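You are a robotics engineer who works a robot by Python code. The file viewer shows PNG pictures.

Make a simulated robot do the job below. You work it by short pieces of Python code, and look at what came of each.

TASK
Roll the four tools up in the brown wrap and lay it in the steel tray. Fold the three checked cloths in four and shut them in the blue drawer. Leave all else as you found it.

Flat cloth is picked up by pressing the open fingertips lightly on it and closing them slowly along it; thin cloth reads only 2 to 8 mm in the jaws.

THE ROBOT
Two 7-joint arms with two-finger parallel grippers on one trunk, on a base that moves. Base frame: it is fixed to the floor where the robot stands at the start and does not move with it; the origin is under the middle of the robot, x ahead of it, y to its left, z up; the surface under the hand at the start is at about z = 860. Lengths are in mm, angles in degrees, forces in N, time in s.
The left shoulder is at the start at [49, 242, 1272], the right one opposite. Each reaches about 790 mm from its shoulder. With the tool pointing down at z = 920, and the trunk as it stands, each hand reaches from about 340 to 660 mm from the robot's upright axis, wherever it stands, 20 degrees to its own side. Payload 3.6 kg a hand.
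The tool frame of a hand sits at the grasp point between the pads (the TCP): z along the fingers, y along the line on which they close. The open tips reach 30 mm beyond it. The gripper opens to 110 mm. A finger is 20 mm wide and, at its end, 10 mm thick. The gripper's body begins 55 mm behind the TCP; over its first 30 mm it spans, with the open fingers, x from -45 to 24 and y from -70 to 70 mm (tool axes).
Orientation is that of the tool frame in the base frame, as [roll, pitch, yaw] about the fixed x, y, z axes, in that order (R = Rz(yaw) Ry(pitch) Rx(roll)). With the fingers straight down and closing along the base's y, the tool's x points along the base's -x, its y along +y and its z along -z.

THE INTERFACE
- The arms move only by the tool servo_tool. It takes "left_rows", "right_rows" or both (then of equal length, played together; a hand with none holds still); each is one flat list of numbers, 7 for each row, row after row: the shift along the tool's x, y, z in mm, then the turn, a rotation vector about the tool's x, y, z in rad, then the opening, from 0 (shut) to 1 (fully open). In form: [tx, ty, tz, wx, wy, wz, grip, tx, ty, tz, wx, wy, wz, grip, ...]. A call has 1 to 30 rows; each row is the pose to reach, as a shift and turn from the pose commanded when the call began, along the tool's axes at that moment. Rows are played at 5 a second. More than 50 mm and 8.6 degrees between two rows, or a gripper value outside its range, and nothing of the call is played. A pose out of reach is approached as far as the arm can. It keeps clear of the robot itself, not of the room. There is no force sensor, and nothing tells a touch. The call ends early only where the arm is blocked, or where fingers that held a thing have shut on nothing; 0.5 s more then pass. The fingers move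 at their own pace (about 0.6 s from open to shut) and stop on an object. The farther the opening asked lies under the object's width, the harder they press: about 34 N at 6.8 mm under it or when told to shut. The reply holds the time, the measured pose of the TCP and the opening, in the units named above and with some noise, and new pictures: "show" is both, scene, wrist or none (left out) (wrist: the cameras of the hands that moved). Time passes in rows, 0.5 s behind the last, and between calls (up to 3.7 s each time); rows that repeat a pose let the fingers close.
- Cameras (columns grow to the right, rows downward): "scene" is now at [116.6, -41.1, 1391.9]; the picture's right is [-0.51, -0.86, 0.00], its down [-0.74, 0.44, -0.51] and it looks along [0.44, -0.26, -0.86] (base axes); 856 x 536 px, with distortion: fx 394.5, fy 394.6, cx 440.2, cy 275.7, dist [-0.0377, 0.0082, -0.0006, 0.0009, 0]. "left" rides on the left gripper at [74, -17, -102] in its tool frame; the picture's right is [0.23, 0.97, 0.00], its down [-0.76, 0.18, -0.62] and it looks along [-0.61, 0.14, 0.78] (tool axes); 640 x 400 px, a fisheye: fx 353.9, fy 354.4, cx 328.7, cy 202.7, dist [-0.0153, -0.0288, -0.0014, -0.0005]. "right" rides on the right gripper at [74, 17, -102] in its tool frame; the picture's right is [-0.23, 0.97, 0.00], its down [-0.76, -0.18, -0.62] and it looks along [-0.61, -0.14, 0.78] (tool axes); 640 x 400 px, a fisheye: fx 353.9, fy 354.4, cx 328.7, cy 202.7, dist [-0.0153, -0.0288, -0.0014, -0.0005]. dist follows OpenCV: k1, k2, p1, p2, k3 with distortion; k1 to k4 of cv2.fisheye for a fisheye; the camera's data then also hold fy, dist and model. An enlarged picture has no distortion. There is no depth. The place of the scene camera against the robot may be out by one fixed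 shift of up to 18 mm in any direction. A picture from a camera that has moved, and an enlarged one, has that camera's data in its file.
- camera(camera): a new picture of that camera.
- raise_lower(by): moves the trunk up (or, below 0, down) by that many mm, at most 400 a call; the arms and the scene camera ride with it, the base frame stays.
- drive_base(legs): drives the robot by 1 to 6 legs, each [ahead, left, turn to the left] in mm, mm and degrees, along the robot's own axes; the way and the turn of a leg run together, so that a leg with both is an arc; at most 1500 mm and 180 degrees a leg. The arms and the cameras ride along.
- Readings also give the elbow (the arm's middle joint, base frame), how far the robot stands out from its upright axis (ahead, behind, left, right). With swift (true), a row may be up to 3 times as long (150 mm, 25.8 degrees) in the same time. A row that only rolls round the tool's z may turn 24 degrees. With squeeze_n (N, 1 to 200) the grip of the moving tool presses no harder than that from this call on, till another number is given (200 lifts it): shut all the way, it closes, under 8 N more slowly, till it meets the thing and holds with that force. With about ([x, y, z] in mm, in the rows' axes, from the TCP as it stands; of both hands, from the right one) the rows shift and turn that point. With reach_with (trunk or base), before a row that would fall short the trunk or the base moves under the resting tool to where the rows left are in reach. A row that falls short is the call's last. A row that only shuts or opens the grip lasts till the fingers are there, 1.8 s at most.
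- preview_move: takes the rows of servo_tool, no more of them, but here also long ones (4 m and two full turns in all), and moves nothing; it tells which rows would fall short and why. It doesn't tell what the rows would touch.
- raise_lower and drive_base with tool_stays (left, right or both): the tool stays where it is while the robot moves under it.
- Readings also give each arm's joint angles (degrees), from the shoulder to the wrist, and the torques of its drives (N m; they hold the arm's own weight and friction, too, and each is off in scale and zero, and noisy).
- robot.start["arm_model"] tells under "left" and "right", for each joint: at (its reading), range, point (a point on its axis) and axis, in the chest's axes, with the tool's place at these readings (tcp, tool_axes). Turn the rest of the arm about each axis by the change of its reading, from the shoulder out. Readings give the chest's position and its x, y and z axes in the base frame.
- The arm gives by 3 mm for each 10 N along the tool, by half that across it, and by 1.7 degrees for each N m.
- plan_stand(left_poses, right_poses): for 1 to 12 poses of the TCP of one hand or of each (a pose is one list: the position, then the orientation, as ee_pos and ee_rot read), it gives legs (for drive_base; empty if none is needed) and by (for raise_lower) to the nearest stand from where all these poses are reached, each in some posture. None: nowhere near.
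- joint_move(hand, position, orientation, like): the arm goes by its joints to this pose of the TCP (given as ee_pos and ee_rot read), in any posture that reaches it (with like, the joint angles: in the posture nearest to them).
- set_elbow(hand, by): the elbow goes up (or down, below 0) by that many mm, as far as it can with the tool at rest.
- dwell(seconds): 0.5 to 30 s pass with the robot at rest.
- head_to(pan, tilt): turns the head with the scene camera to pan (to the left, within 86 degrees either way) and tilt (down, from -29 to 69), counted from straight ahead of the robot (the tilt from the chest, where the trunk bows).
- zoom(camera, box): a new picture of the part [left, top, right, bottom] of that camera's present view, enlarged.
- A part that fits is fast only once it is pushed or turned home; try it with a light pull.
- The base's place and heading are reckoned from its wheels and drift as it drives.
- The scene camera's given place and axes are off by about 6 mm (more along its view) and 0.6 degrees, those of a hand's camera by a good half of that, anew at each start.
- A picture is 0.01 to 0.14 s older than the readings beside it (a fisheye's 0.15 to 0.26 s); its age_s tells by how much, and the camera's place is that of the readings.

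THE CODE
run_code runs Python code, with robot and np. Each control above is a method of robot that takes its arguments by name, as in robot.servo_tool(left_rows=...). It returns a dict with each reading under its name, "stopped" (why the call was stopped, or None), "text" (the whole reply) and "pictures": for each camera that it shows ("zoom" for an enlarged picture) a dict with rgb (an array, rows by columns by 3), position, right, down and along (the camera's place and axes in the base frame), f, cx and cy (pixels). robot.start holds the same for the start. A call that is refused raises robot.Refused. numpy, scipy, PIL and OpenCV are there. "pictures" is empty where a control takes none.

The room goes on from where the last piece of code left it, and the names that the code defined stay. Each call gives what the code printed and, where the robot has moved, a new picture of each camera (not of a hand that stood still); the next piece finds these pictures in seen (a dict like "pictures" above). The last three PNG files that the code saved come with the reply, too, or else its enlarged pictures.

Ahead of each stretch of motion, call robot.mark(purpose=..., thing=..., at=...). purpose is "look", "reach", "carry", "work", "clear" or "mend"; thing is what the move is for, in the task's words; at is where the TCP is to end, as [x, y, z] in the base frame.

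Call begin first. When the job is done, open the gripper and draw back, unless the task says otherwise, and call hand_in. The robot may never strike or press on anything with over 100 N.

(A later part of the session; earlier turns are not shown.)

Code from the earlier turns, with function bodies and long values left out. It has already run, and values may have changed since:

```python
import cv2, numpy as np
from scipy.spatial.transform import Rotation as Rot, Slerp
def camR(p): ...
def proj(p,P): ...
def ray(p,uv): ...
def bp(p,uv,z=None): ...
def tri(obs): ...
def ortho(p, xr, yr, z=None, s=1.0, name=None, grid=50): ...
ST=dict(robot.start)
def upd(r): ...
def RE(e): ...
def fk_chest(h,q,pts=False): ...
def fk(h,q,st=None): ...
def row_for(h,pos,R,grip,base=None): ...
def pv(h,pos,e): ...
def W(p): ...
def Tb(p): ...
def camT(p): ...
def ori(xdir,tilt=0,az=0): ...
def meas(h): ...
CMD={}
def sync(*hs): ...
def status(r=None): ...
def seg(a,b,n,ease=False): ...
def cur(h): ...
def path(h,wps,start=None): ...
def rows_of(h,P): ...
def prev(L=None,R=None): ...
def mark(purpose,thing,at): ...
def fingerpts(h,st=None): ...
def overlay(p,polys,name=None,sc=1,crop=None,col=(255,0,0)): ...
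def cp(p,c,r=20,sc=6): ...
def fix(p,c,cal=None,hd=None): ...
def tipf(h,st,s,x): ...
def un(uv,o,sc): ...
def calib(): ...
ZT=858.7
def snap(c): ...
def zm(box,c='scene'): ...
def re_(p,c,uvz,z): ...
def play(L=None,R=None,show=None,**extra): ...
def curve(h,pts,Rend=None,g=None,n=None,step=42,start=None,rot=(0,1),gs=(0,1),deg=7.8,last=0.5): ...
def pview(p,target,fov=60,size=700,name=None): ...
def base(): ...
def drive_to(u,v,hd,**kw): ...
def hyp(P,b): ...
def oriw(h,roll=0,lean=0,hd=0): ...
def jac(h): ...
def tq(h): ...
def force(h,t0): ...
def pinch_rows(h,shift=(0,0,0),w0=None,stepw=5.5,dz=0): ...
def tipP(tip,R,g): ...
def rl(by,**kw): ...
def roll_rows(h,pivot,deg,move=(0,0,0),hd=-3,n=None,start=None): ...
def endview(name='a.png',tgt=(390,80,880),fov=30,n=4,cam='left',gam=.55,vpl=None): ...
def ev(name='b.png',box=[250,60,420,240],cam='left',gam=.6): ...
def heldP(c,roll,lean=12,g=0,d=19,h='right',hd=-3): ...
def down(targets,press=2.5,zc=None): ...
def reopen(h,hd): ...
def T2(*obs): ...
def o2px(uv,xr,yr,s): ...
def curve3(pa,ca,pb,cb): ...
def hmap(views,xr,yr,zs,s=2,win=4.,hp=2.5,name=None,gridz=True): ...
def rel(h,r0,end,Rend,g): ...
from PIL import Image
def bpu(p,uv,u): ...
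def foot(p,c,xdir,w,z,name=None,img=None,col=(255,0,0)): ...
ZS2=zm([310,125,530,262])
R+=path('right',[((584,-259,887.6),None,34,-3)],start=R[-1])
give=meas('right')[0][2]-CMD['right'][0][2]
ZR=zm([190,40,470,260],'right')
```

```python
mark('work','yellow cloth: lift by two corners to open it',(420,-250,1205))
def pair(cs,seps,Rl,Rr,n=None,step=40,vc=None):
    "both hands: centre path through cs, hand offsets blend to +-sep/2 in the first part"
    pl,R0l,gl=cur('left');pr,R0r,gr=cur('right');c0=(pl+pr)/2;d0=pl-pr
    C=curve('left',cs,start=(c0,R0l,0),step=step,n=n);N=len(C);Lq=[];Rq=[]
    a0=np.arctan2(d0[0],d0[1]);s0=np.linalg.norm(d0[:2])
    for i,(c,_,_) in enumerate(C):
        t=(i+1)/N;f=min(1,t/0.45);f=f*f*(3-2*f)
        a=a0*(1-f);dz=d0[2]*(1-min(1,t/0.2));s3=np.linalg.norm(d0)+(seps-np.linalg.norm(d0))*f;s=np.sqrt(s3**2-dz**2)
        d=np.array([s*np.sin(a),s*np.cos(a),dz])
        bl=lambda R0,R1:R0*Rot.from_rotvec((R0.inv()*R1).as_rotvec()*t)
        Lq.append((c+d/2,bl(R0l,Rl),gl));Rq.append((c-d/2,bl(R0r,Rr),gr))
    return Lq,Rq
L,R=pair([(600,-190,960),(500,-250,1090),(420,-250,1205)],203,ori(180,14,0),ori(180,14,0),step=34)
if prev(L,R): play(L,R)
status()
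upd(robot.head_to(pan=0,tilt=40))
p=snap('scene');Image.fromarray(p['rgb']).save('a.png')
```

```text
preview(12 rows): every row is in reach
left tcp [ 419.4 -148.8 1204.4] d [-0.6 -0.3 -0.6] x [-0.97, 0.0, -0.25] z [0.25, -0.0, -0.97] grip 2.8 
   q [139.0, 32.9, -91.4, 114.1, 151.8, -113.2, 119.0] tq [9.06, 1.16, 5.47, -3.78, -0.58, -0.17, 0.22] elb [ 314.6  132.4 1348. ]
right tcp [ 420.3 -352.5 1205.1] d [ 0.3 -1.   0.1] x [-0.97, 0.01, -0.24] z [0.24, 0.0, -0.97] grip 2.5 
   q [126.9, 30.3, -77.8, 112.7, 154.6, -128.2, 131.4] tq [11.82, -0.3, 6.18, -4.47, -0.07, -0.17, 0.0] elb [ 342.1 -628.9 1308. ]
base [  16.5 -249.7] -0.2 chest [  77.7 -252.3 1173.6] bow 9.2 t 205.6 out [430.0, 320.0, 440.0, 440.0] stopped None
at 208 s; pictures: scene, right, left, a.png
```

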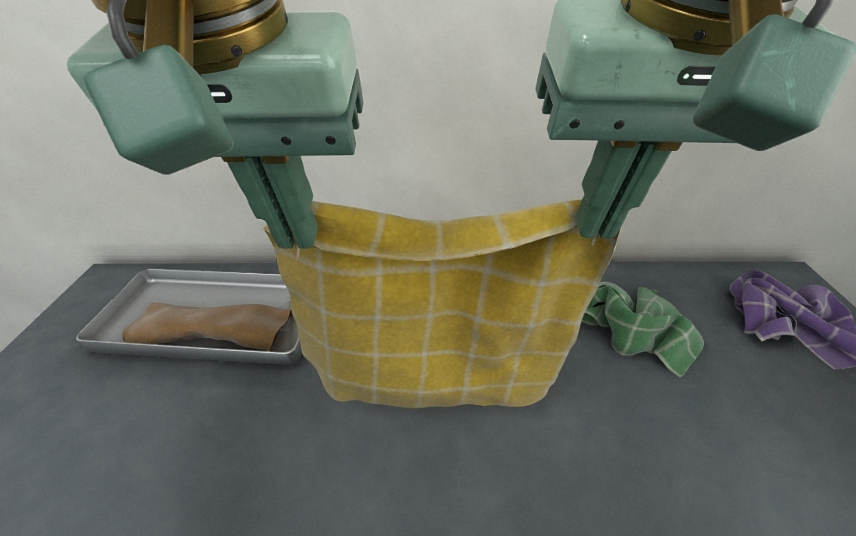

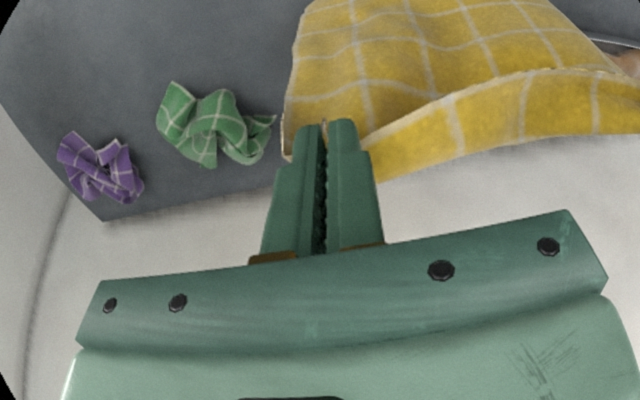

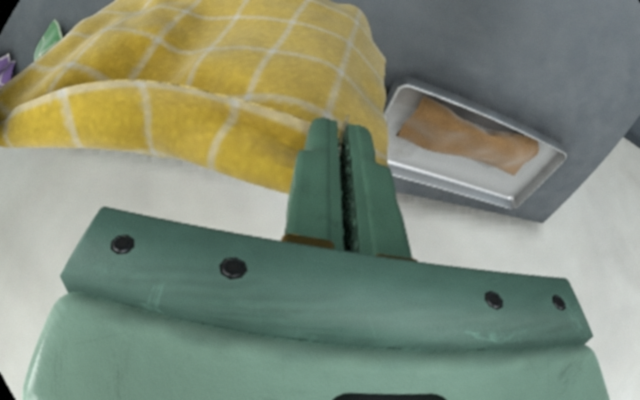

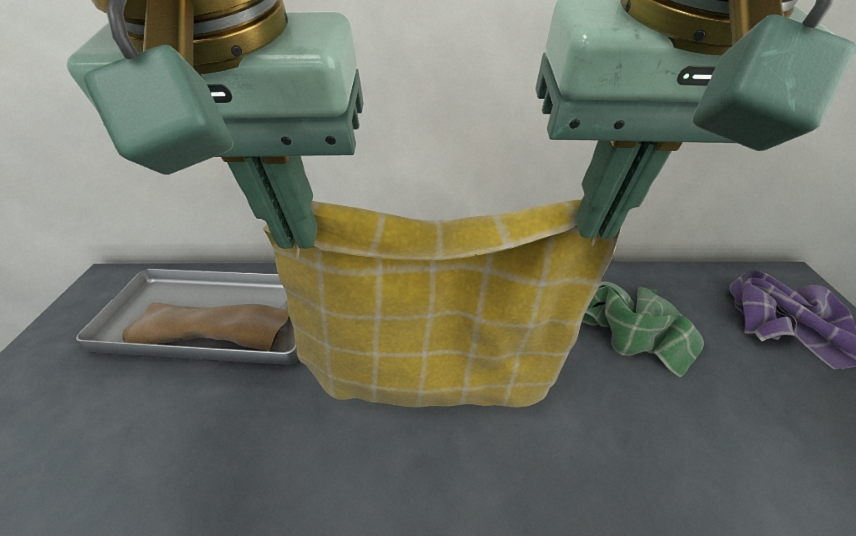

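```python
ZS=zm([250,190,630,430]);Image.fromarray(ZS['rgb']).save('a.png')
ZL=zm([100,0,420,200],'left');Image.fromarray(ZL['rgb']).save('b.png')
ZR=zm([240,0,560,200],'right');Image.fromarray(ZR['rgb']).save('c.png')
print(ZS['position'] if 'position' in ZS else ZS.keys())
```

```text
[ 201.6 -242.4 1330.5]
at 209 s; pictures: a.png, b.png, c.png
```

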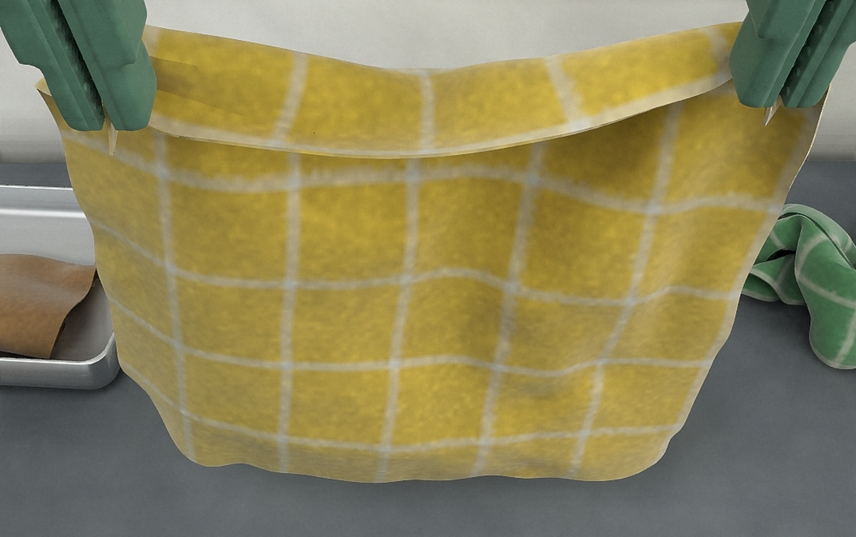

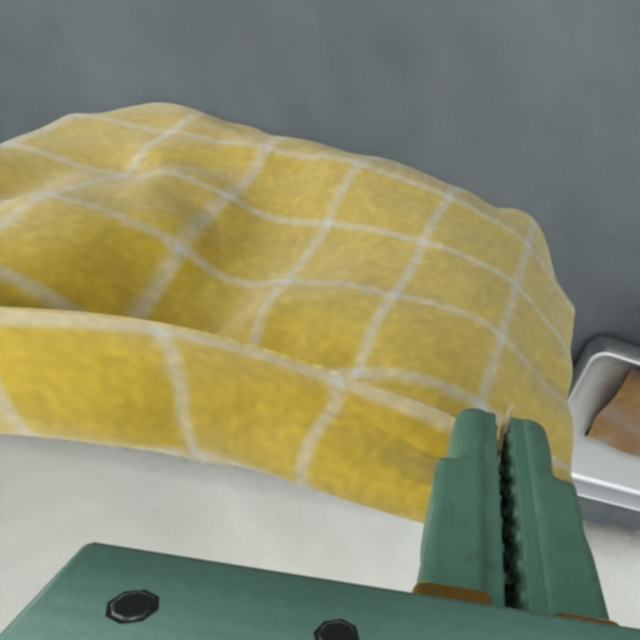

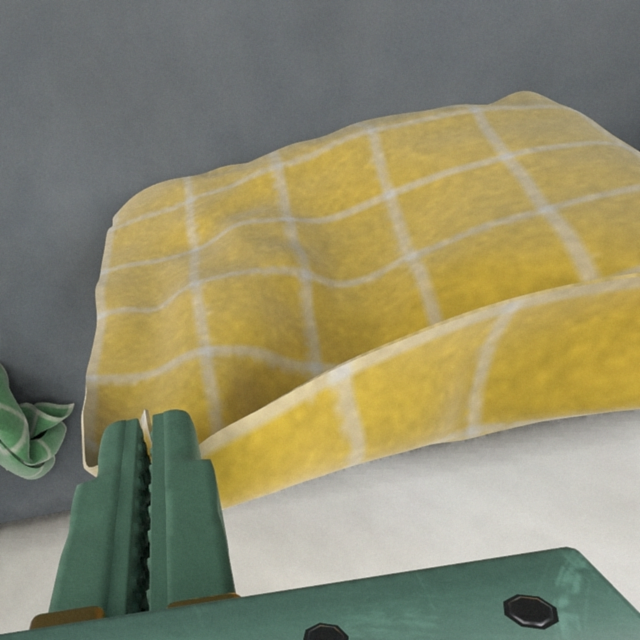

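```python
pts={'r5c2':((283,440),(452,193),(478,110)),'r5c3':((385,446),(360,163),(372,130)),'r5c4':((484,442),(272,143),(276,163)),'r5c5':((583,433),(178,130),(190,198)),
'r4c2':((286,365),(424,241),(508,158)),'r4c3':((395,364),(328,221),(391,194)),'r4c4':((497,368),(231,196),(290,219)),
'r3c2':((289,284),(392,294),(548,211)),'r3c3':((406,280),(284,282),(413,256)),'r3c4':((511,288),(180,246),(306,274)),
'hem3':((426,152),(245,349),(510,308)),'hem4':((575,128),(160,329),(342,372))}
G={}
for k,(s,l,r) in pts.items():
    if k.startswith('hem'): continue
    G[k],e=T2((ZS,s),(ZL,l),(ZR,r));print(k,G[k],e)
print('hem3',T2((ZS,(426,150)),(ZL,(160,329)),(ZR,(510,308))))
print('hem2',T2((ZS,(283,140)),(ZL,(342,381))),'hem4',T2((ZS,(575,128)),(ZR,(342,372))))
print('r1c3',T2((ZS,(422,70)),(ZL,(200,457)),(ZR,(474,435))))
print('r2c4',T2((ZS,(533,180)),(ZR,(320,367))),'r2c5',T2((ZS,(655,210)),(ZR,(207,358))))
print('r5c1',T2((ZS,(183,413)),(ZL,(530,238))),'r4c1',T2((ZS,(178,347)),(ZL,(515,284))))
def bpu(p,uv,u):
    a=bp(p,uv,900);b=bp(p,uv,950);t=(u-a[0])/(b[0]-a[0]);return a+(b-a)*t
print([bpu(ZS,(382,482),u).round(0) for u in (450,460,470,480,490)])
```

```text
r5c2 [437.3, -178.1, 977.7] 0.9
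r5c3 [435.7, -226.6, 973.5] 2.0
r5c4 [440.4, -273.5, 967.6] 1.9
r5c5 [445.9, -321.4, 966.8] 1.6
r4c2 [441.2, -185.3, 1028.1] 1.6
r4c3 [446.4, -231.9, 1021.3] 1.5
r4c4 [447.8, -277.7, 1016.7] 1.6
r3c2 [442.8, -191.9, 1076.9] 1.9
r3c3 [451.8, -238.1, 1070.2] 2.3
r3c4 [449.8, -281.4, 1066.4] 1.6
hem3 ([424.7, -246.1, 1156.3], np.float64(2.5))
hem2 ([432.4, -197.0, 1155.6], np.float64(1.5)) hem4 ([426.8, -294.1, 1163.6], np.float64(1.5))
r1c3 ([472.8, -244.5, 1157.4], np.float64(2.6))
r2c4 ([460.3, -287.5, 1115.1], np.float64(0.6)) r2c5 ([444.0, -330.9, 1114.6], np.float64(0.5))
r5c1 ([444.1, -133.0, 991.0], np.float64(0.2)) r4c1 ([448.4, -138.4, 1033.8], np.float64(1.0))
[array([ 450., -222.,  920.]), array([ 460., -222.,  904.]), array([ 470., -221.,  887.]), array([ 480., -220.,  871.]), array([ 490., -219.,  854.])]
at 209 s; pictures: none, as the robot has not moved
```

```python
a=zm([290,340,430,428]);Image.fromarray(a['rgb']).save('a.png')
b=zm([460,340,600,428]);Image.fromarray(b['rgb']).save('b.png')
c=zm([280,0,420,130],'left');Image.fromarray(c['rgb']).save('c.png')
```

```text
at 209 s; pictures: a.png, b.png, c.png
```

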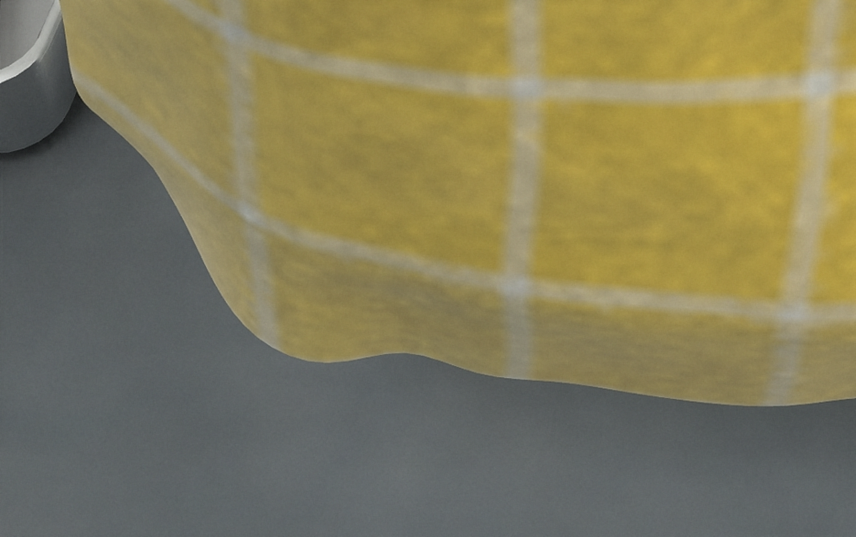

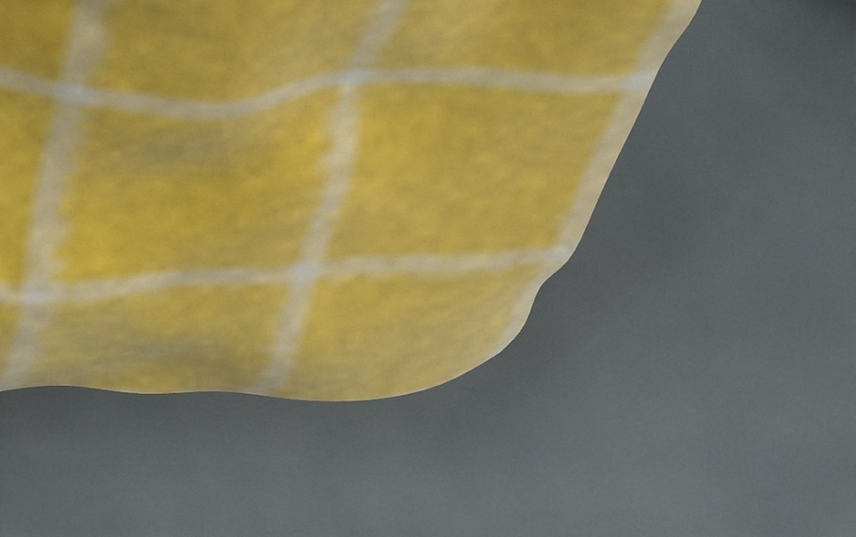

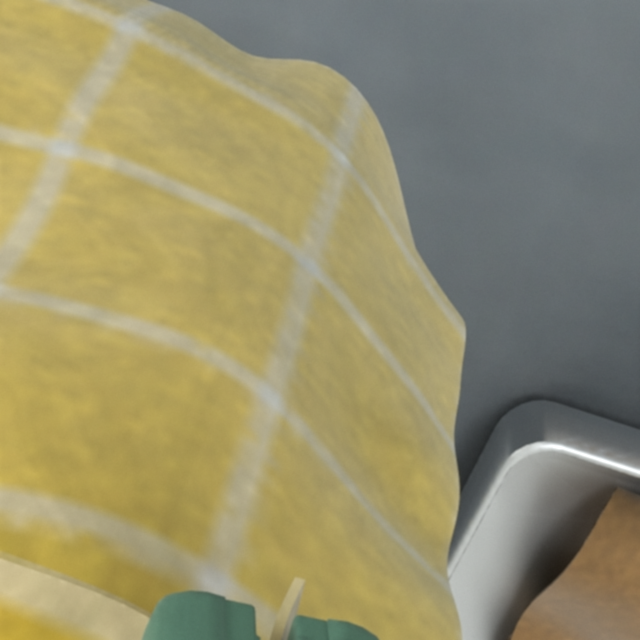

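```python
for c in robot.start['pictures']:
    print(c,robot.start['pictures'][c]['position'],robot.start['pictures'][c]['along'])
im=np.vstack([robot.start['pictures']['left']['rgb'],robot.start['pictures']['right']['rgb']]);Image.fromarray(im).save('a.png')
Image.fromarray(robot.start['pictures']['scene']['rgb']).save('b.png')
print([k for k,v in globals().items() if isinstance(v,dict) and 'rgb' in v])
```

```text
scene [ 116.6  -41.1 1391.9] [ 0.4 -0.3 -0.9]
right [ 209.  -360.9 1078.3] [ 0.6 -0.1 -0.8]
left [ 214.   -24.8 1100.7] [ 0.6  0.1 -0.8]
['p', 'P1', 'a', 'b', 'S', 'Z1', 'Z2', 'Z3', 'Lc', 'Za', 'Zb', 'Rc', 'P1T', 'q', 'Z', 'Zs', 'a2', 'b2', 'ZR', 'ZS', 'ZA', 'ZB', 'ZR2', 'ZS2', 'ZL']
at 209 s; pictures: a.png, b.png
```

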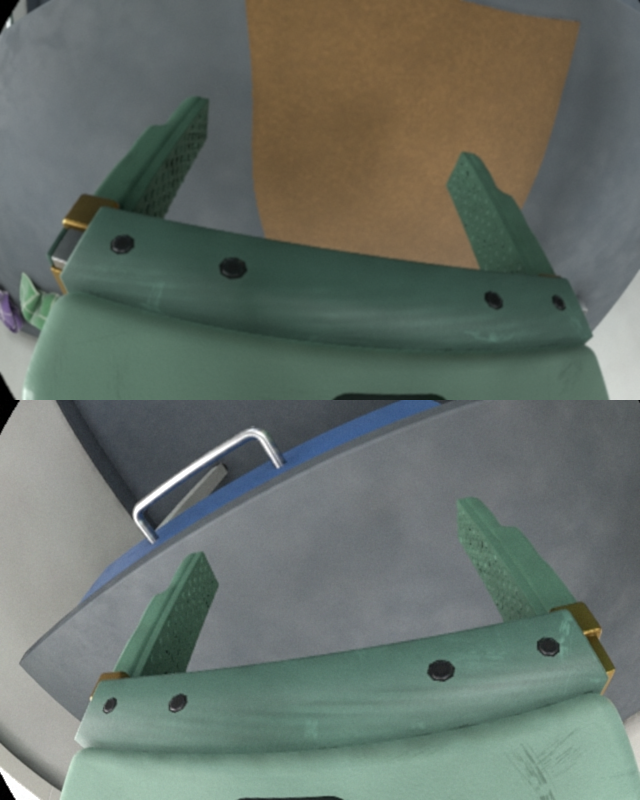

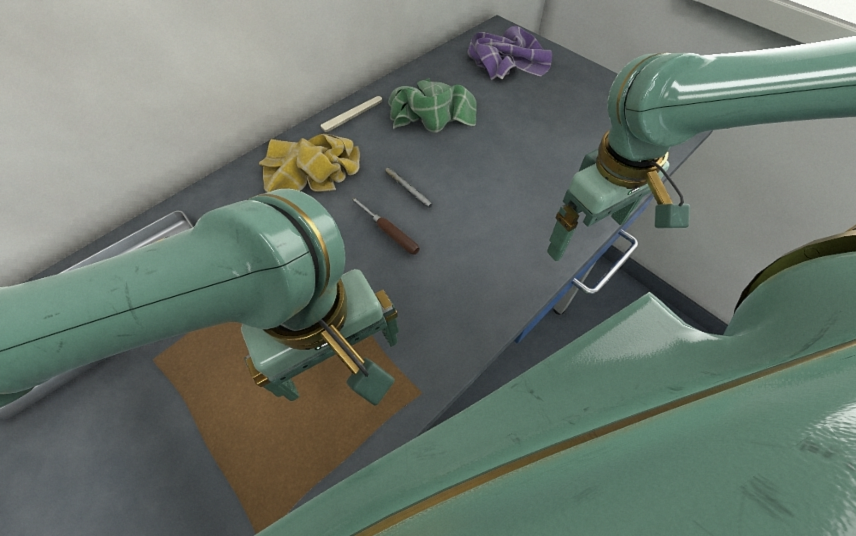

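```python
mark('look','floor behind the robot',cur('left')[0])
upd(robot.head_to(pan=-86,tilt=35));PR_=snap('scene');Image.fromarray(PR_['rgb']).save('a.png')
upd(robot.head_to(pan=86,tilt=35));PL_=snap('scene');Image.fromarray(PL_['rgb']).save('b.png')
upd(robot.head_to(pan=0,tilt=52));
```

```text
at 216 s; pictures: scene, a.png, b.png
```

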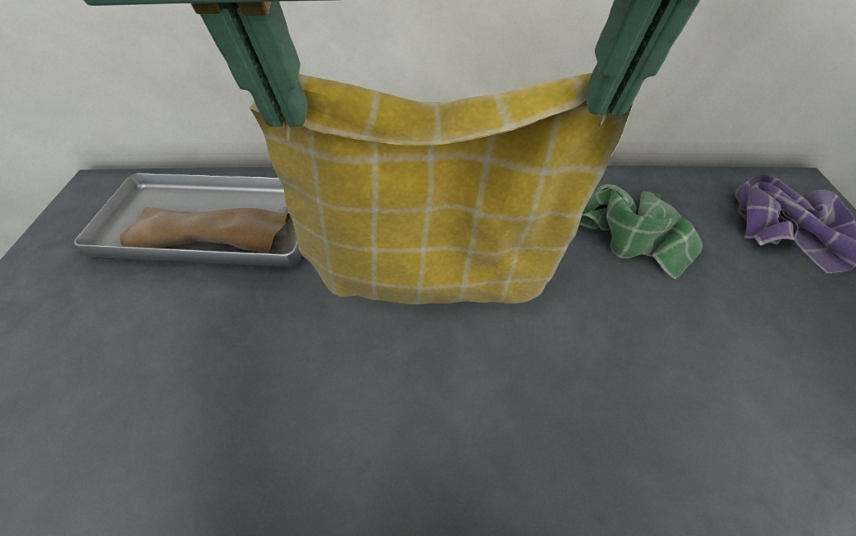

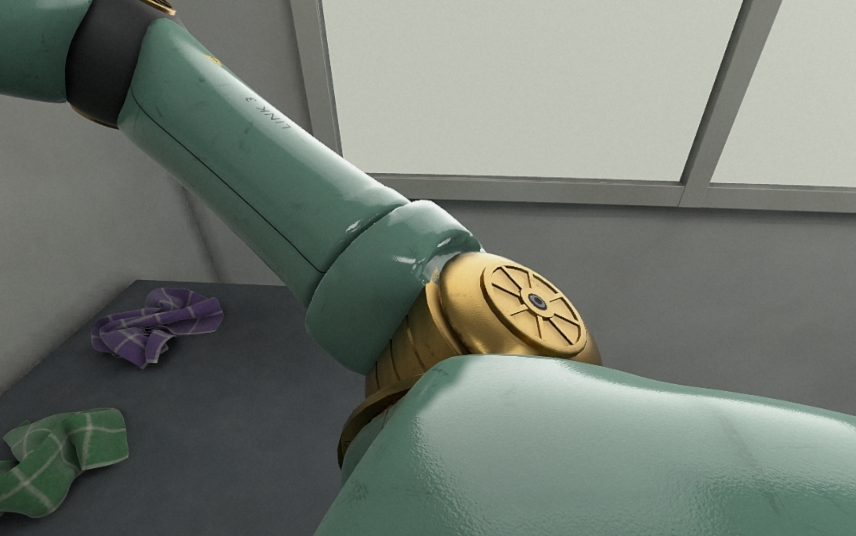

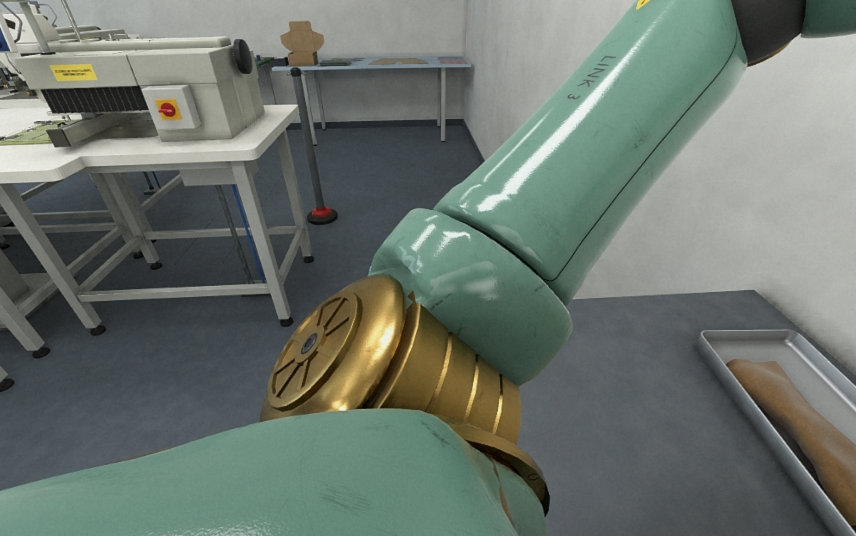

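```python
S0=robot.start['pictures']['scene']
mark('work','yellow cloth: draw it over the table edge to open the curl',(120,-250,1080))
drive_to(-245,-250,0)
L,R=pair([(122,-250,1180),(120,-250,1085)],207,ori(180,6,0),ori(180,6,0),step=34)
if prev(L,R): play(L,R)
status()
ZS=zm([250,190,630,430]);Image.fromarray(ZS['rgb']).save('a.png')
```

```text
preview(5 rows): every row is in reach
left tcp [ 118.9 -146.2 1085.5] d [-1.1  0.3  0.5] x [-0.99, -0.0, -0.11] z [0.11, -0.0, -0.99] grip 2.8 
   q [125.5, 34.7, -95.1, 128.8, 138.9, -102.2, 124.7] tq [9.62, 1.42, 6.01, -2.63, -0.44, -0.17, 0.21] elb [  83.   142.9 1290.1]
right tcp [ 118.8 -353.9 1085.4] d [-1.2 -0.4  0.4] x [-0.99, 0.0, -0.11] z [0.11, -0.0, -0.99] grip 2.5 
   q [112.3, 33.3, -81.5, 128.0, 142.2, -118.2, 135.5] tq [11.56, 0.83, 6.36, -2.71, -0.09, -0.06, 0.03] elb [ 101.1 -640.7 1238.9]
base [-241.1 -253. ] -0.2 chest [-184.3 -250.7 1174.4] bow 9.2 t 220.2 out [420.0, 320.0, 460.0, 450.0] stopped None
at 221 s; pictures: scene, right, left, a.png
```

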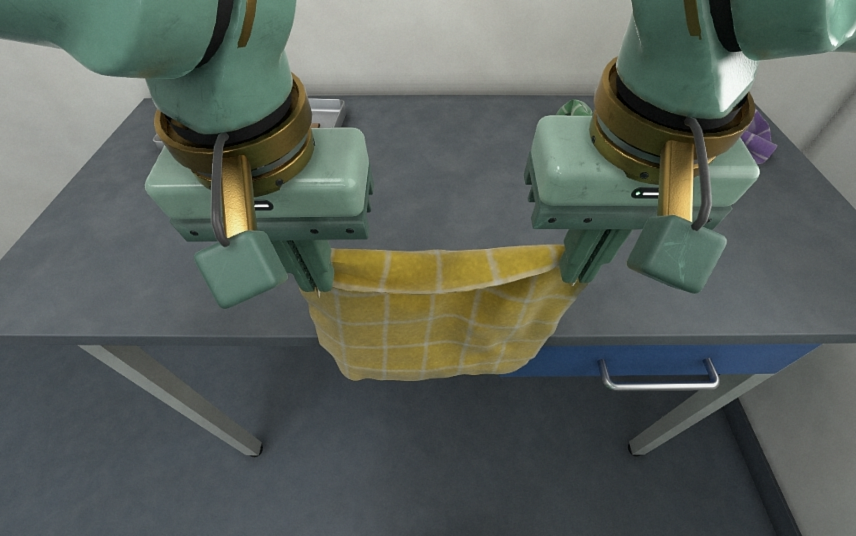

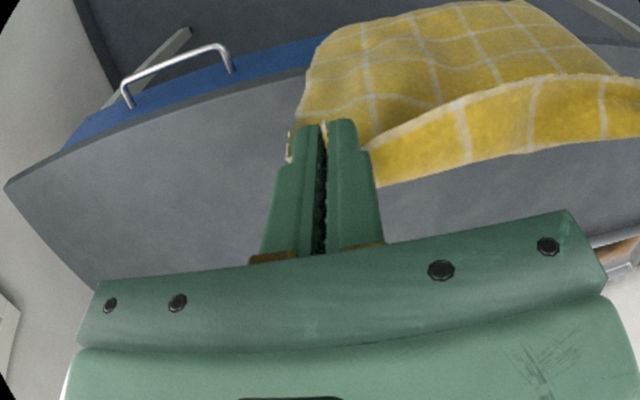

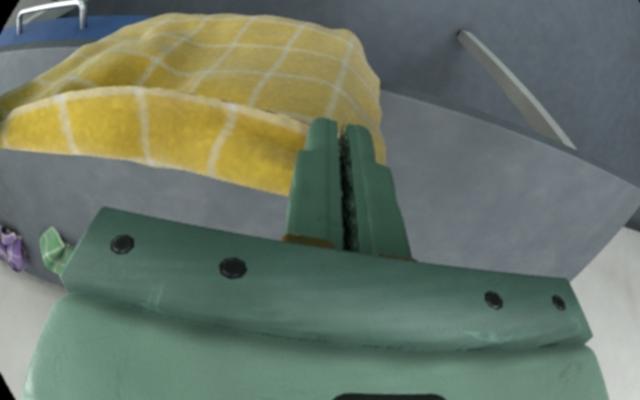

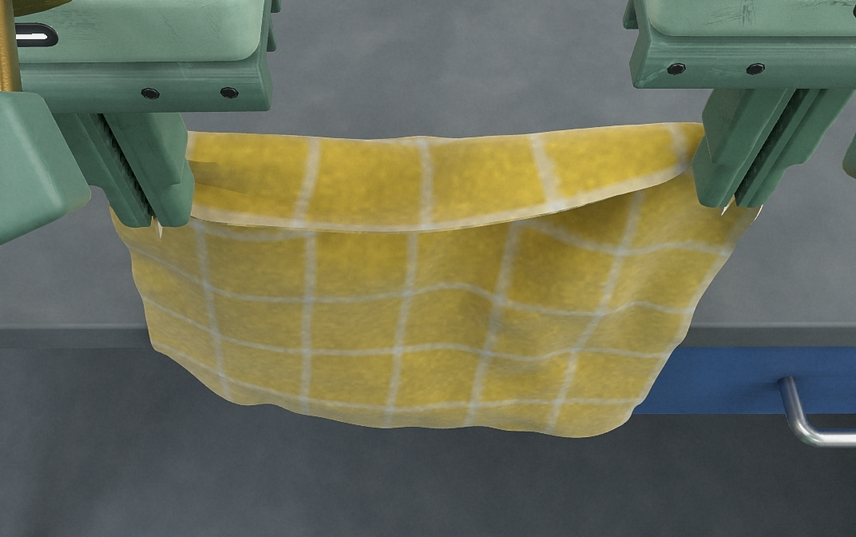

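```python
SD=snap('scene');ZD=zm([480,320,856,470])
mark('work','yellow cloth: spread it on the table',(385,-250,945))
L,R=pair([(122,-250,1030),(200,-250,975),(300,-250,950),(385,-250,945)],213,ori(180,0,0),ori(180,0,0),step=26)
if prev(L,R): play(L,R)
status()
ZS=zm([280,120,600,400]);Image.fromarray(ZS['rgb']).save('a.png')
```

```text
preview(14 rows): every row is in reach
left tcp [ 383.9 -143.9  945.6] d [-1.1 -0.4  0.6] x [-1.0, -0.0, 0.0] z [0.0, -0.0, -1.0] grip 2.8 
   q [97.0, 11.6, -93.4, 52.3, 123.1, -103.3, 73.3] tq [17.73, 1.6, 4.95, -0.4, -0.39, -0.02, 0.29] elb [ 147.3   23.5 1158. ]
right tcp [ 383.7 -357.2  945.1] d [-1.3 -0.7  0.1] x [-1.0, -0.0, -0.0] z [0.0, -0.0, -1.0] grip 2.5 
   q [88.4, 9.2, -73.3, 50.9, 111.0, -116.3, 77.9] tq [19.67, 0.41, 5.44, 1.03, -0.03, 0.02, 0.06] elb [ 141.6 -516.9 1121.1]
base [-241.1 -253. ] -0.2 chest [-184.1 -251.  1174.2] bow 9.2 t 225.7 out [680.0, 320.0, 340.0, 340.0] stopped None
at 226 s; pictures: scene, right, left, a.png
```

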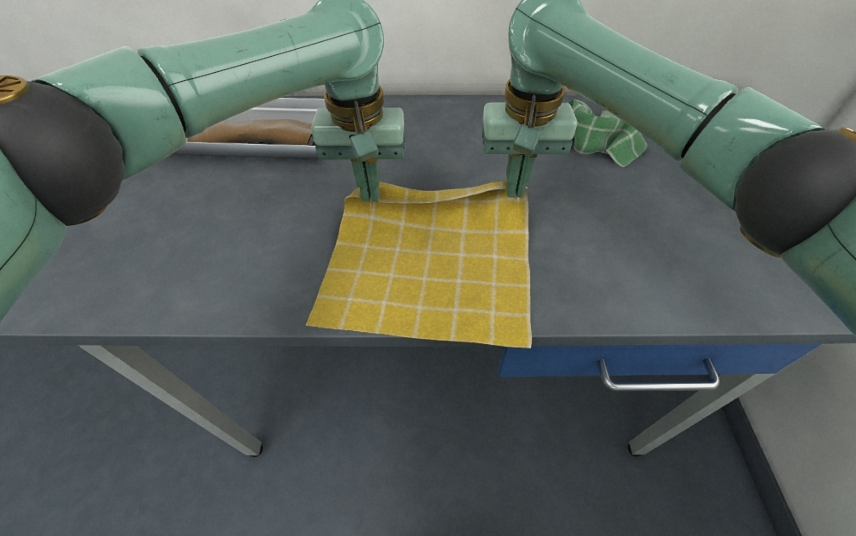

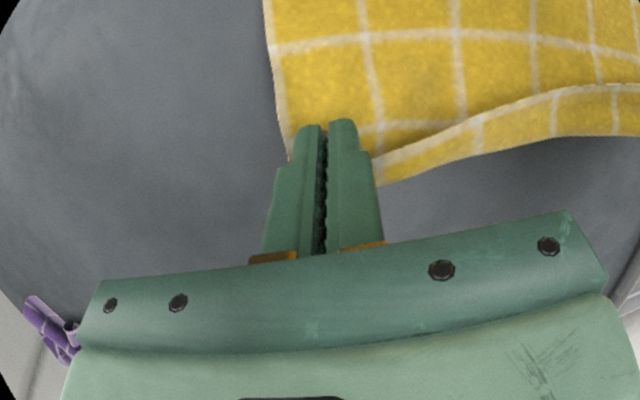

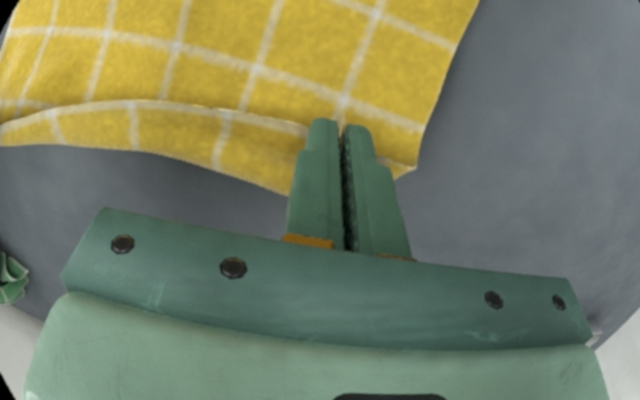

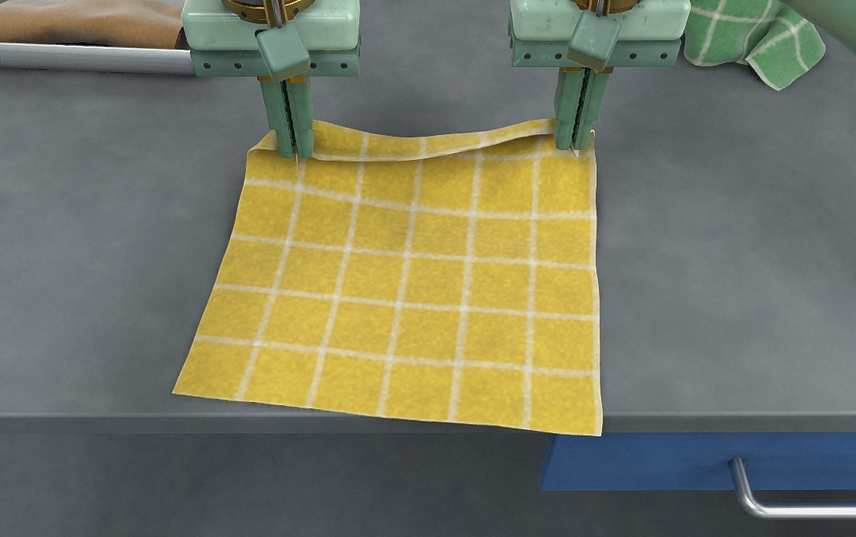

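```python
for nm,uv in [('B',(173,393)),('D',(601,436)),('r5c0',(196,339)),('r5c6',(598,373)),('r5c3',(391,357)),('r4c0',(216,286)),('r4c6',(598,318)),('r4c3',(400,302)),('r3c0',(233,238)),('r3c3',(408,254)),('r3c6',(597,267))]:
    print(nm,bp(ZS,uv,ZT+2).round(1))
Image.fromarray(ZD['rgb']).save('a.png')
print('edge',bp(SD,(100,336),ZT).round(0),bp(SD,(600,335),ZT).round(0),bp(SD,(850,335),ZT).round(0))
for uv in [(500,377),(506,346),(773,373),(822,343),(700,344)]: print(uv,bpu(SD,uv,172).round(0))
print('legs',bp(SD,(255,453),0).round(0),bp(SD,(637,453),0).round(0),'wall',bp(SD,(722,405),0).round(0),bp(SD,(778,534),0).round(0))
```

```text
B [193.7 -69.  860.7]
D [ 157.  -360.4  860.7]
r5c0 [238.9 -77.  860.7]
r5c6 [ 206.2 -365.9  860.7]
r5c3 [ 221.5 -219.4  860.7]
r4c0 [288.3 -83.6 860.7]
r4c6 [ 254.3 -373.3  860.7]
r4c3 [ 271.1 -225.4  860.7]
r3c0 [338.  -89.5 860.7]
r3c3 [ 319.2 -231.3  860.7]
r3c6 [ 304.  -380.1  860.7]
edge [180. 205. 859.] [ 175. -455.  859.] [ 168. -795.  859.]
(500, 377) [ 172. -338.  736.]
(506, 346) [ 172. -334.  838.]
(773, 373) [ 172. -778.  730.]
(822, 343) [ 172. -780.  830.]
(700, 344) [ 172. -601.  835.]
legs [241. 334.   0.] [ 225. -870.    0.] wall [  370. -1213.     0.] [   -5. -1210.     0.]
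at 226 s; pictures: a.png
```

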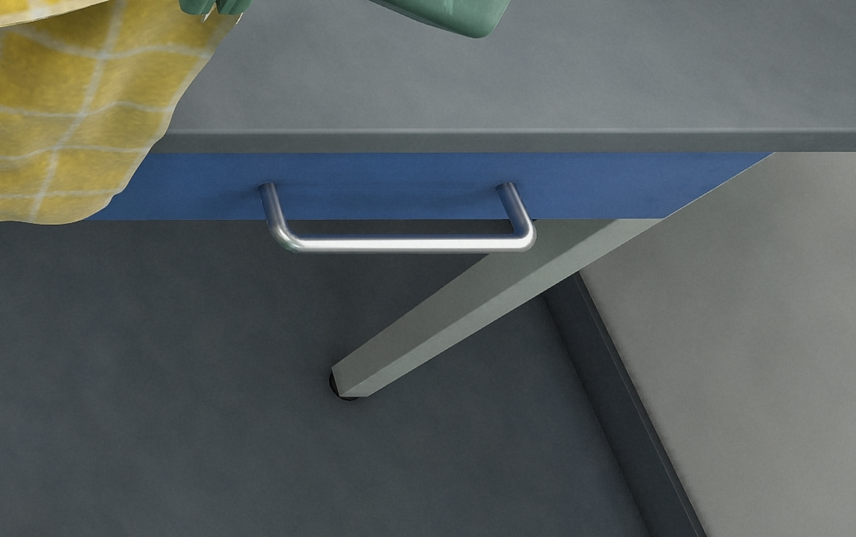

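```python
mark('work','yellow cloth: spread it on the table',(455,-250,945))
drive_to(-171,-250,0)
status()
ZS=zm([280,120,600,400]);Image.fromarray(ZS['rgb']).save('a.png')
o=ortho(ZS,(180,480),(-420,-40),z=ZT+2,s=2,name='b.png')
```

```text
left tcp [ 454.8 -137.8  945.7] d [0. 0. 0.] x [-1.0, -0.01, -0.0] z [0.0, -0.0, -1.0] grip 2.8 
   q [97.1, 11.8, -93.5, 52.7, 122.9, -103.1, 73.5] tq [17.25, 1.56, 5.35, -0.02, -0.25, -0.15, 0.22] elb [ 217.1   29.4 1157.8]
right tcp [ 455.6 -351.   945.6] d [0. 0. 0.] x [-1.0, -0.01, -0.0] z [0.0, -0.0, -1.0] grip 2.5 
   q [88.5, 9.2, -73.3, 51.0, 110.9, -116.2, 77.9] tq [19.29, 0.45, 5.75, 0.66, 0.13, -0.06, 0.06] elb [ 214.2 -511.9 1122.1]
base [-174.6 -245.4] -0.2 chest [-112.6 -247.5 1174. ] bow 9.2 t 228.1 out [680.0, 290.0, 340.0, 340.0] stopped None
at 228 s; pictures: scene, right, left, a.png, b.png
```

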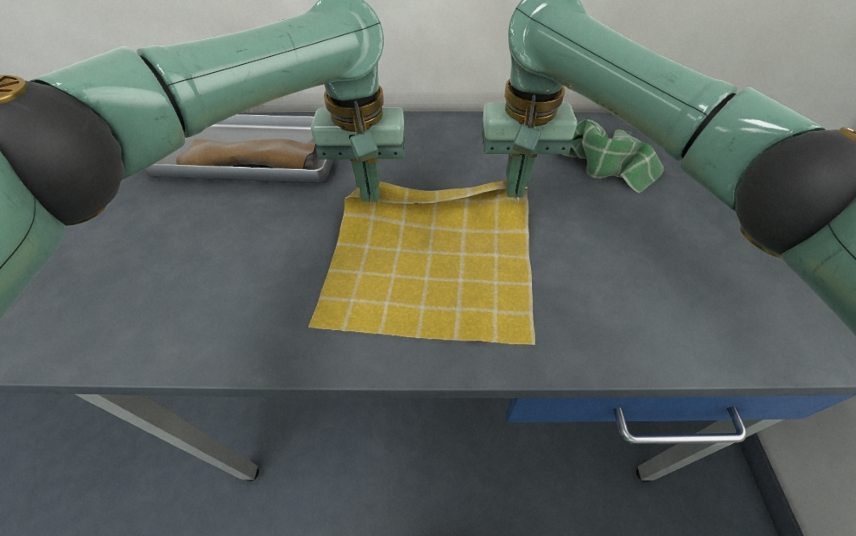

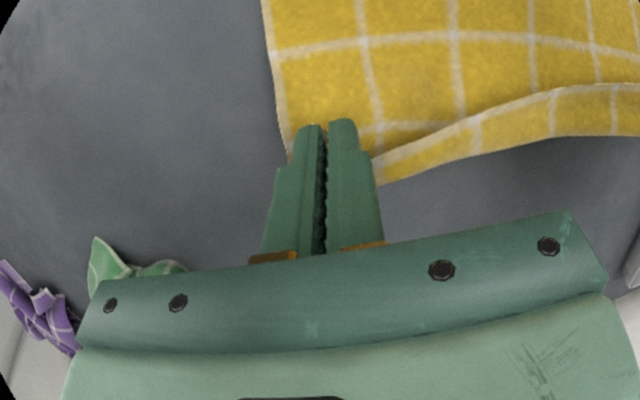

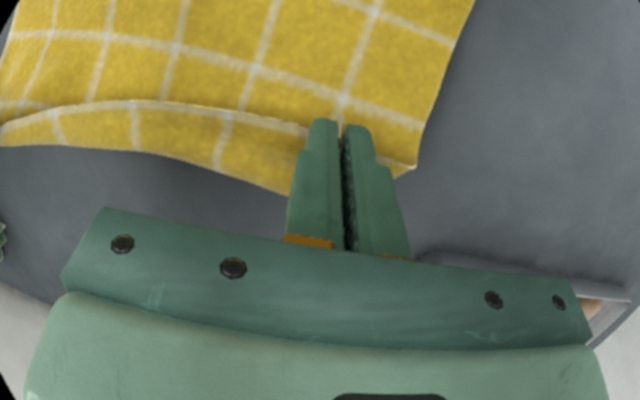

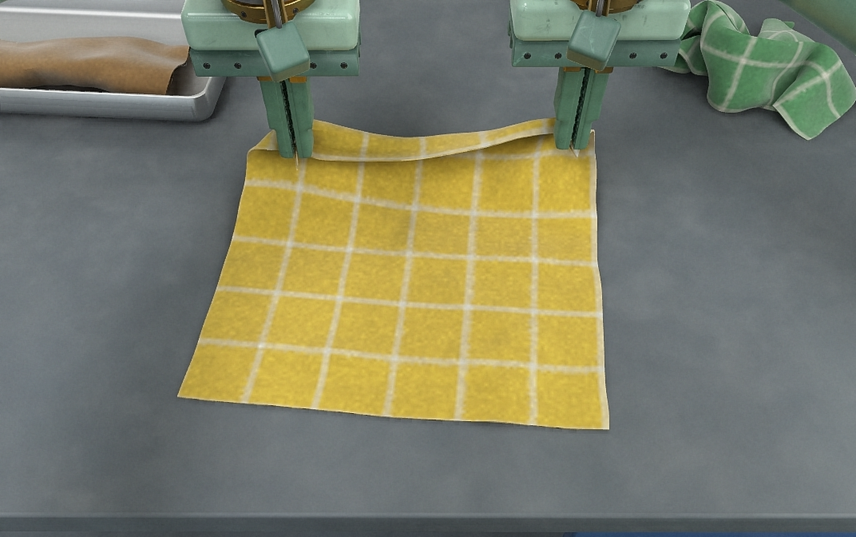

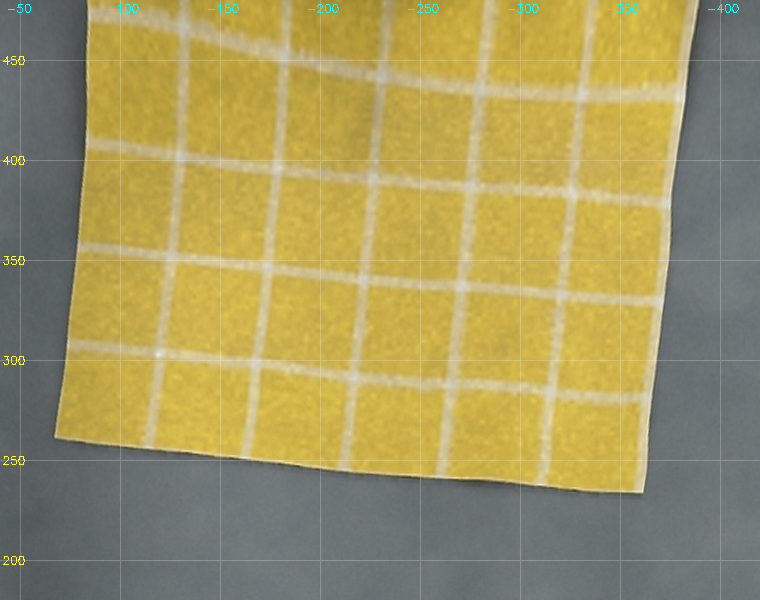

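```python
def pair2(cs,sep,hd,n=None,step=30,tilt=0,fr=0.6,g=None):
    "both hands as a bar: centre path cs, bar heading hd (0: along v), hands' x toward the robot"
    pl,R0l,gl=cur('left');pr,R0r,gr=cur('right');c0=(pl+pr)/2;d0=pl-pr
    C=curve('left',cs,start=(c0,R0l,0),step=step,n=n);N=len(C);Lq=[];Rq=[]
    a0=np.arctan2(d0[0],d0[1]);a1=-np.radians(hd);R1=ori(180+hd,tilt,hd)
    for i,(c,_,_) in enumerate(C):
        t=(i+1)/N;f=min(1,t/fr);f=f*f*(3-2*f)
        a=a0+(a1-a0)*f;dz=d0[2]*(1-min(1,t/0.25));s3=np.linalg.norm(d0)+(sep-np.linalg.norm(d0))*f;s=np.sqrt(s3**2-dz**2)
        d=np.array([s*np.sin(a),s*np.cos(a),dz])
        bl=lambda R0:R0*Rot.from_rotvec((R0.inv()*R1).as_rotvec()*t)
        Lq.append((c+d/2,bl(R0l),gl));Rq.append((c-d/2,bl(R0r),gr))
    return Lq,Rq
hd=-5.2;e1=np.array([np.cos(np.radians(hd)),np.sin(np.radians(hd)),0]);c_b=np.array([247.5,-215,0])
P=lambda a,z:c_b+e1*a+[0,0,ZT+32+z]
mark('work','yellow cloth: first fold',P(8,6))
L,R=pair2([P(190,85),P(147,108),P(95,98),P(50,66),P(20,36),P(14,26)],214,hd,step=28)
if prev(L,R): play(L,R)
status()
ZS=zm([280,160,600,400]);Image.fromarray(ZS['rgb']).save('a.png')
ZL=zm([180,0,500,220],'left');Image.fromarray(ZL['rgb']).save('b.png')
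ZR=zm([160,0,480,220],'right');Image.fromarray(ZR['rgb']).save('c.png')
```

```text
preview(10 rows): every row is in reach
left tcp [ 270.5 -109.4  917. ] d [-0.7  0.3  0.3] x [-1.0, 0.09, 0.0] z [-0.0, 0.0, -1.0] grip 2.8 
   q [97.4, 36.9, -99.7, 112.1, 113.9, -96.6, 100.1] tq [11.86, 1.22, 6.32, -0.07, -0.26, -0.16, 0.17] elb [ 172.5  158.4 1158.2]
right tcp [ 251.2 -323.4  916.9] d [-0.5 -0.5  0.2] x [-1.0, 0.09, -0.0] z [0.0, -0.0, -1.0] grip 2.5 
   q [85.0, 27.0, -85.8, 111.1, 114.4, -113.2, 125.6] tq [14.11, 0.7, 7.42, 0.1, 0.16, -0.1, 0.01] elb [ 188.3 -605.3 1102. ]
base [-174.7 -245.4] -0.2 chest [-113.1 -247.5 1173.8] bow 9.2 t 230.5 out [490.0, 290.0, 470.0, 420.0] stopped None
at 231 s; pictures: scene, right, left, a.png, b.png, c.png
```

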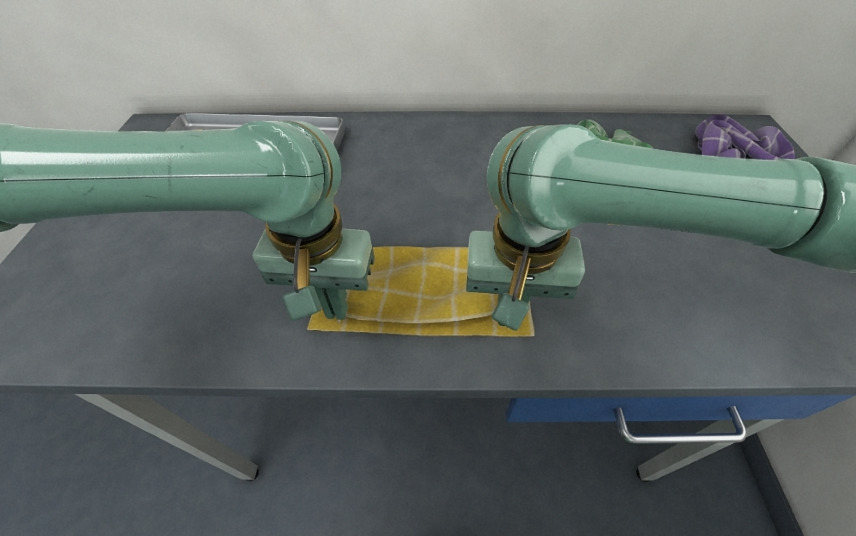

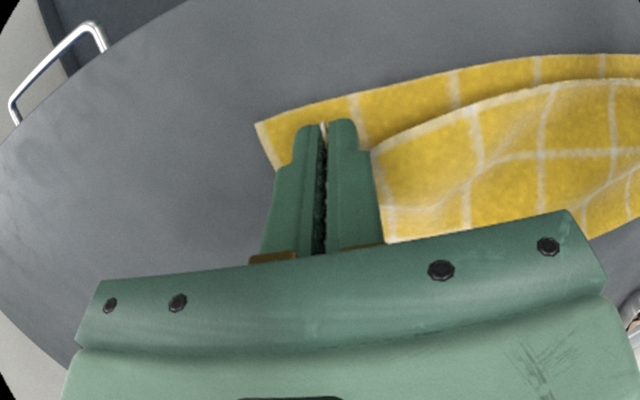

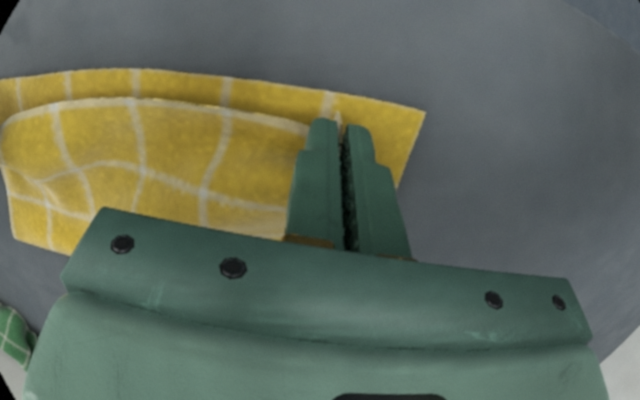

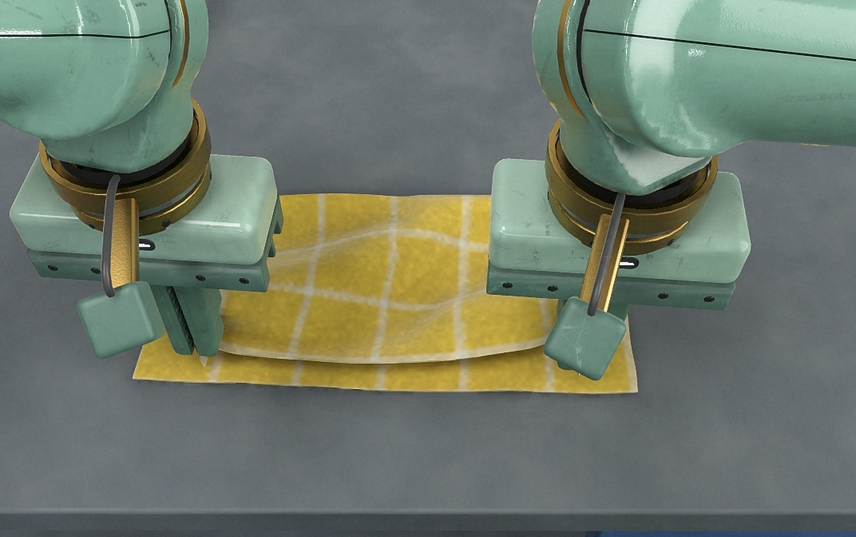

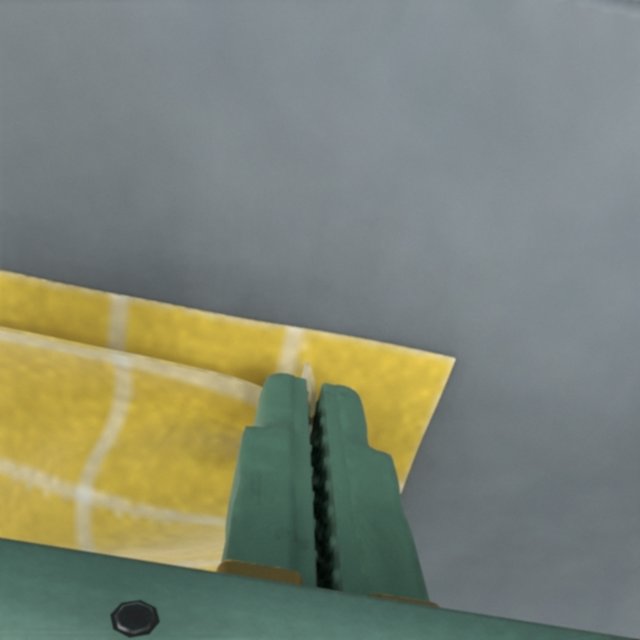

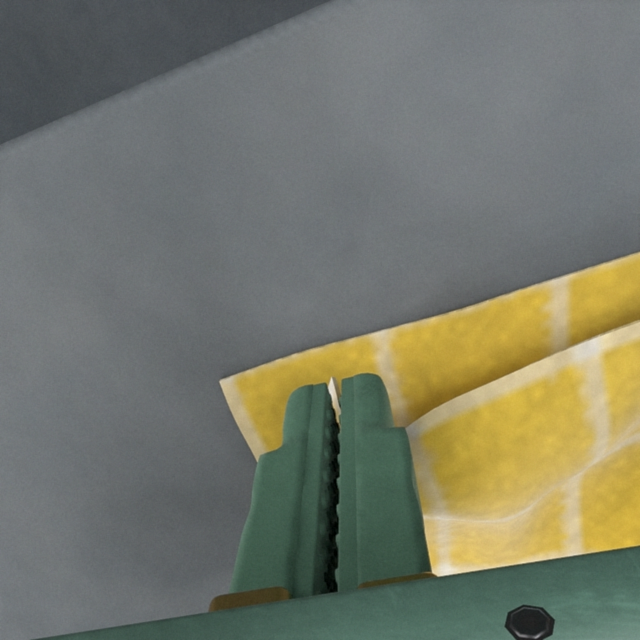

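```python
print('B',bp(ZL,(455,357),ZT+3).round(1),'l1',bp(ZL,(295,326),ZT+3).round(1),'l2',bp(ZL,(119,294),ZT+3).round(1))
print('D',bp(ZR,(219,380),ZT+3).round(1),'l5',bp(ZR,(381,331),ZT+3).round(1),'l4',bp(ZR,(558,281),ZT+3).round(1))
print('scene B,D',bp(ZS,(133,379),ZT+2).round(1),bp(ZS,(637,392),ZT+2).round(1))
print('top hem2',T2((ZS,(293,359)),(ZL,(121,351))),'hem4',T2((ZS,(461,359)),(ZR,(588,340))))
print('bottom l2',T2((ZS,(296,386)),(ZL,(119,294))),'l4',T2((ZS,(463,392)),(ZR,(558,281))))
print('tip corner L',T2((ZS,(203,366)),(ZL,(306,364))),'R',T2((ZS,(580,376)),(ZR,(331,377))))
```

```text
B [258.1 -66.3 861.7] l1 [ 255.4 -114.1  861.7] l2 [ 253.3 -163.   861.7]
D [ 242.6 -359.6  861.7] l5 [ 243.  -308.7  861.7] l4 [ 244.4 -259.5  861.7]
scene B,D [256.7 -67.1 860.7] [ 245.6 -362.2  860.7]
top hem2 ([266.0, -161.4, 868.0], np.float64(0.8)) hem4 ([252.7, -259.2, 885.2], np.float64(1.1))
bottom l2 ([253.4, -163.3, 858.7], np.float64(1.0)) l4 ([242.7, -260.6, 866.8], np.float64(0.4))
tip corner L ([263.7, -108.8, 865.1], np.float64(1.2)) R ([236.1, -321.9, 896.6], np.float64(0.9))
at 231 s; pictures: none, as the robot has not moved
```

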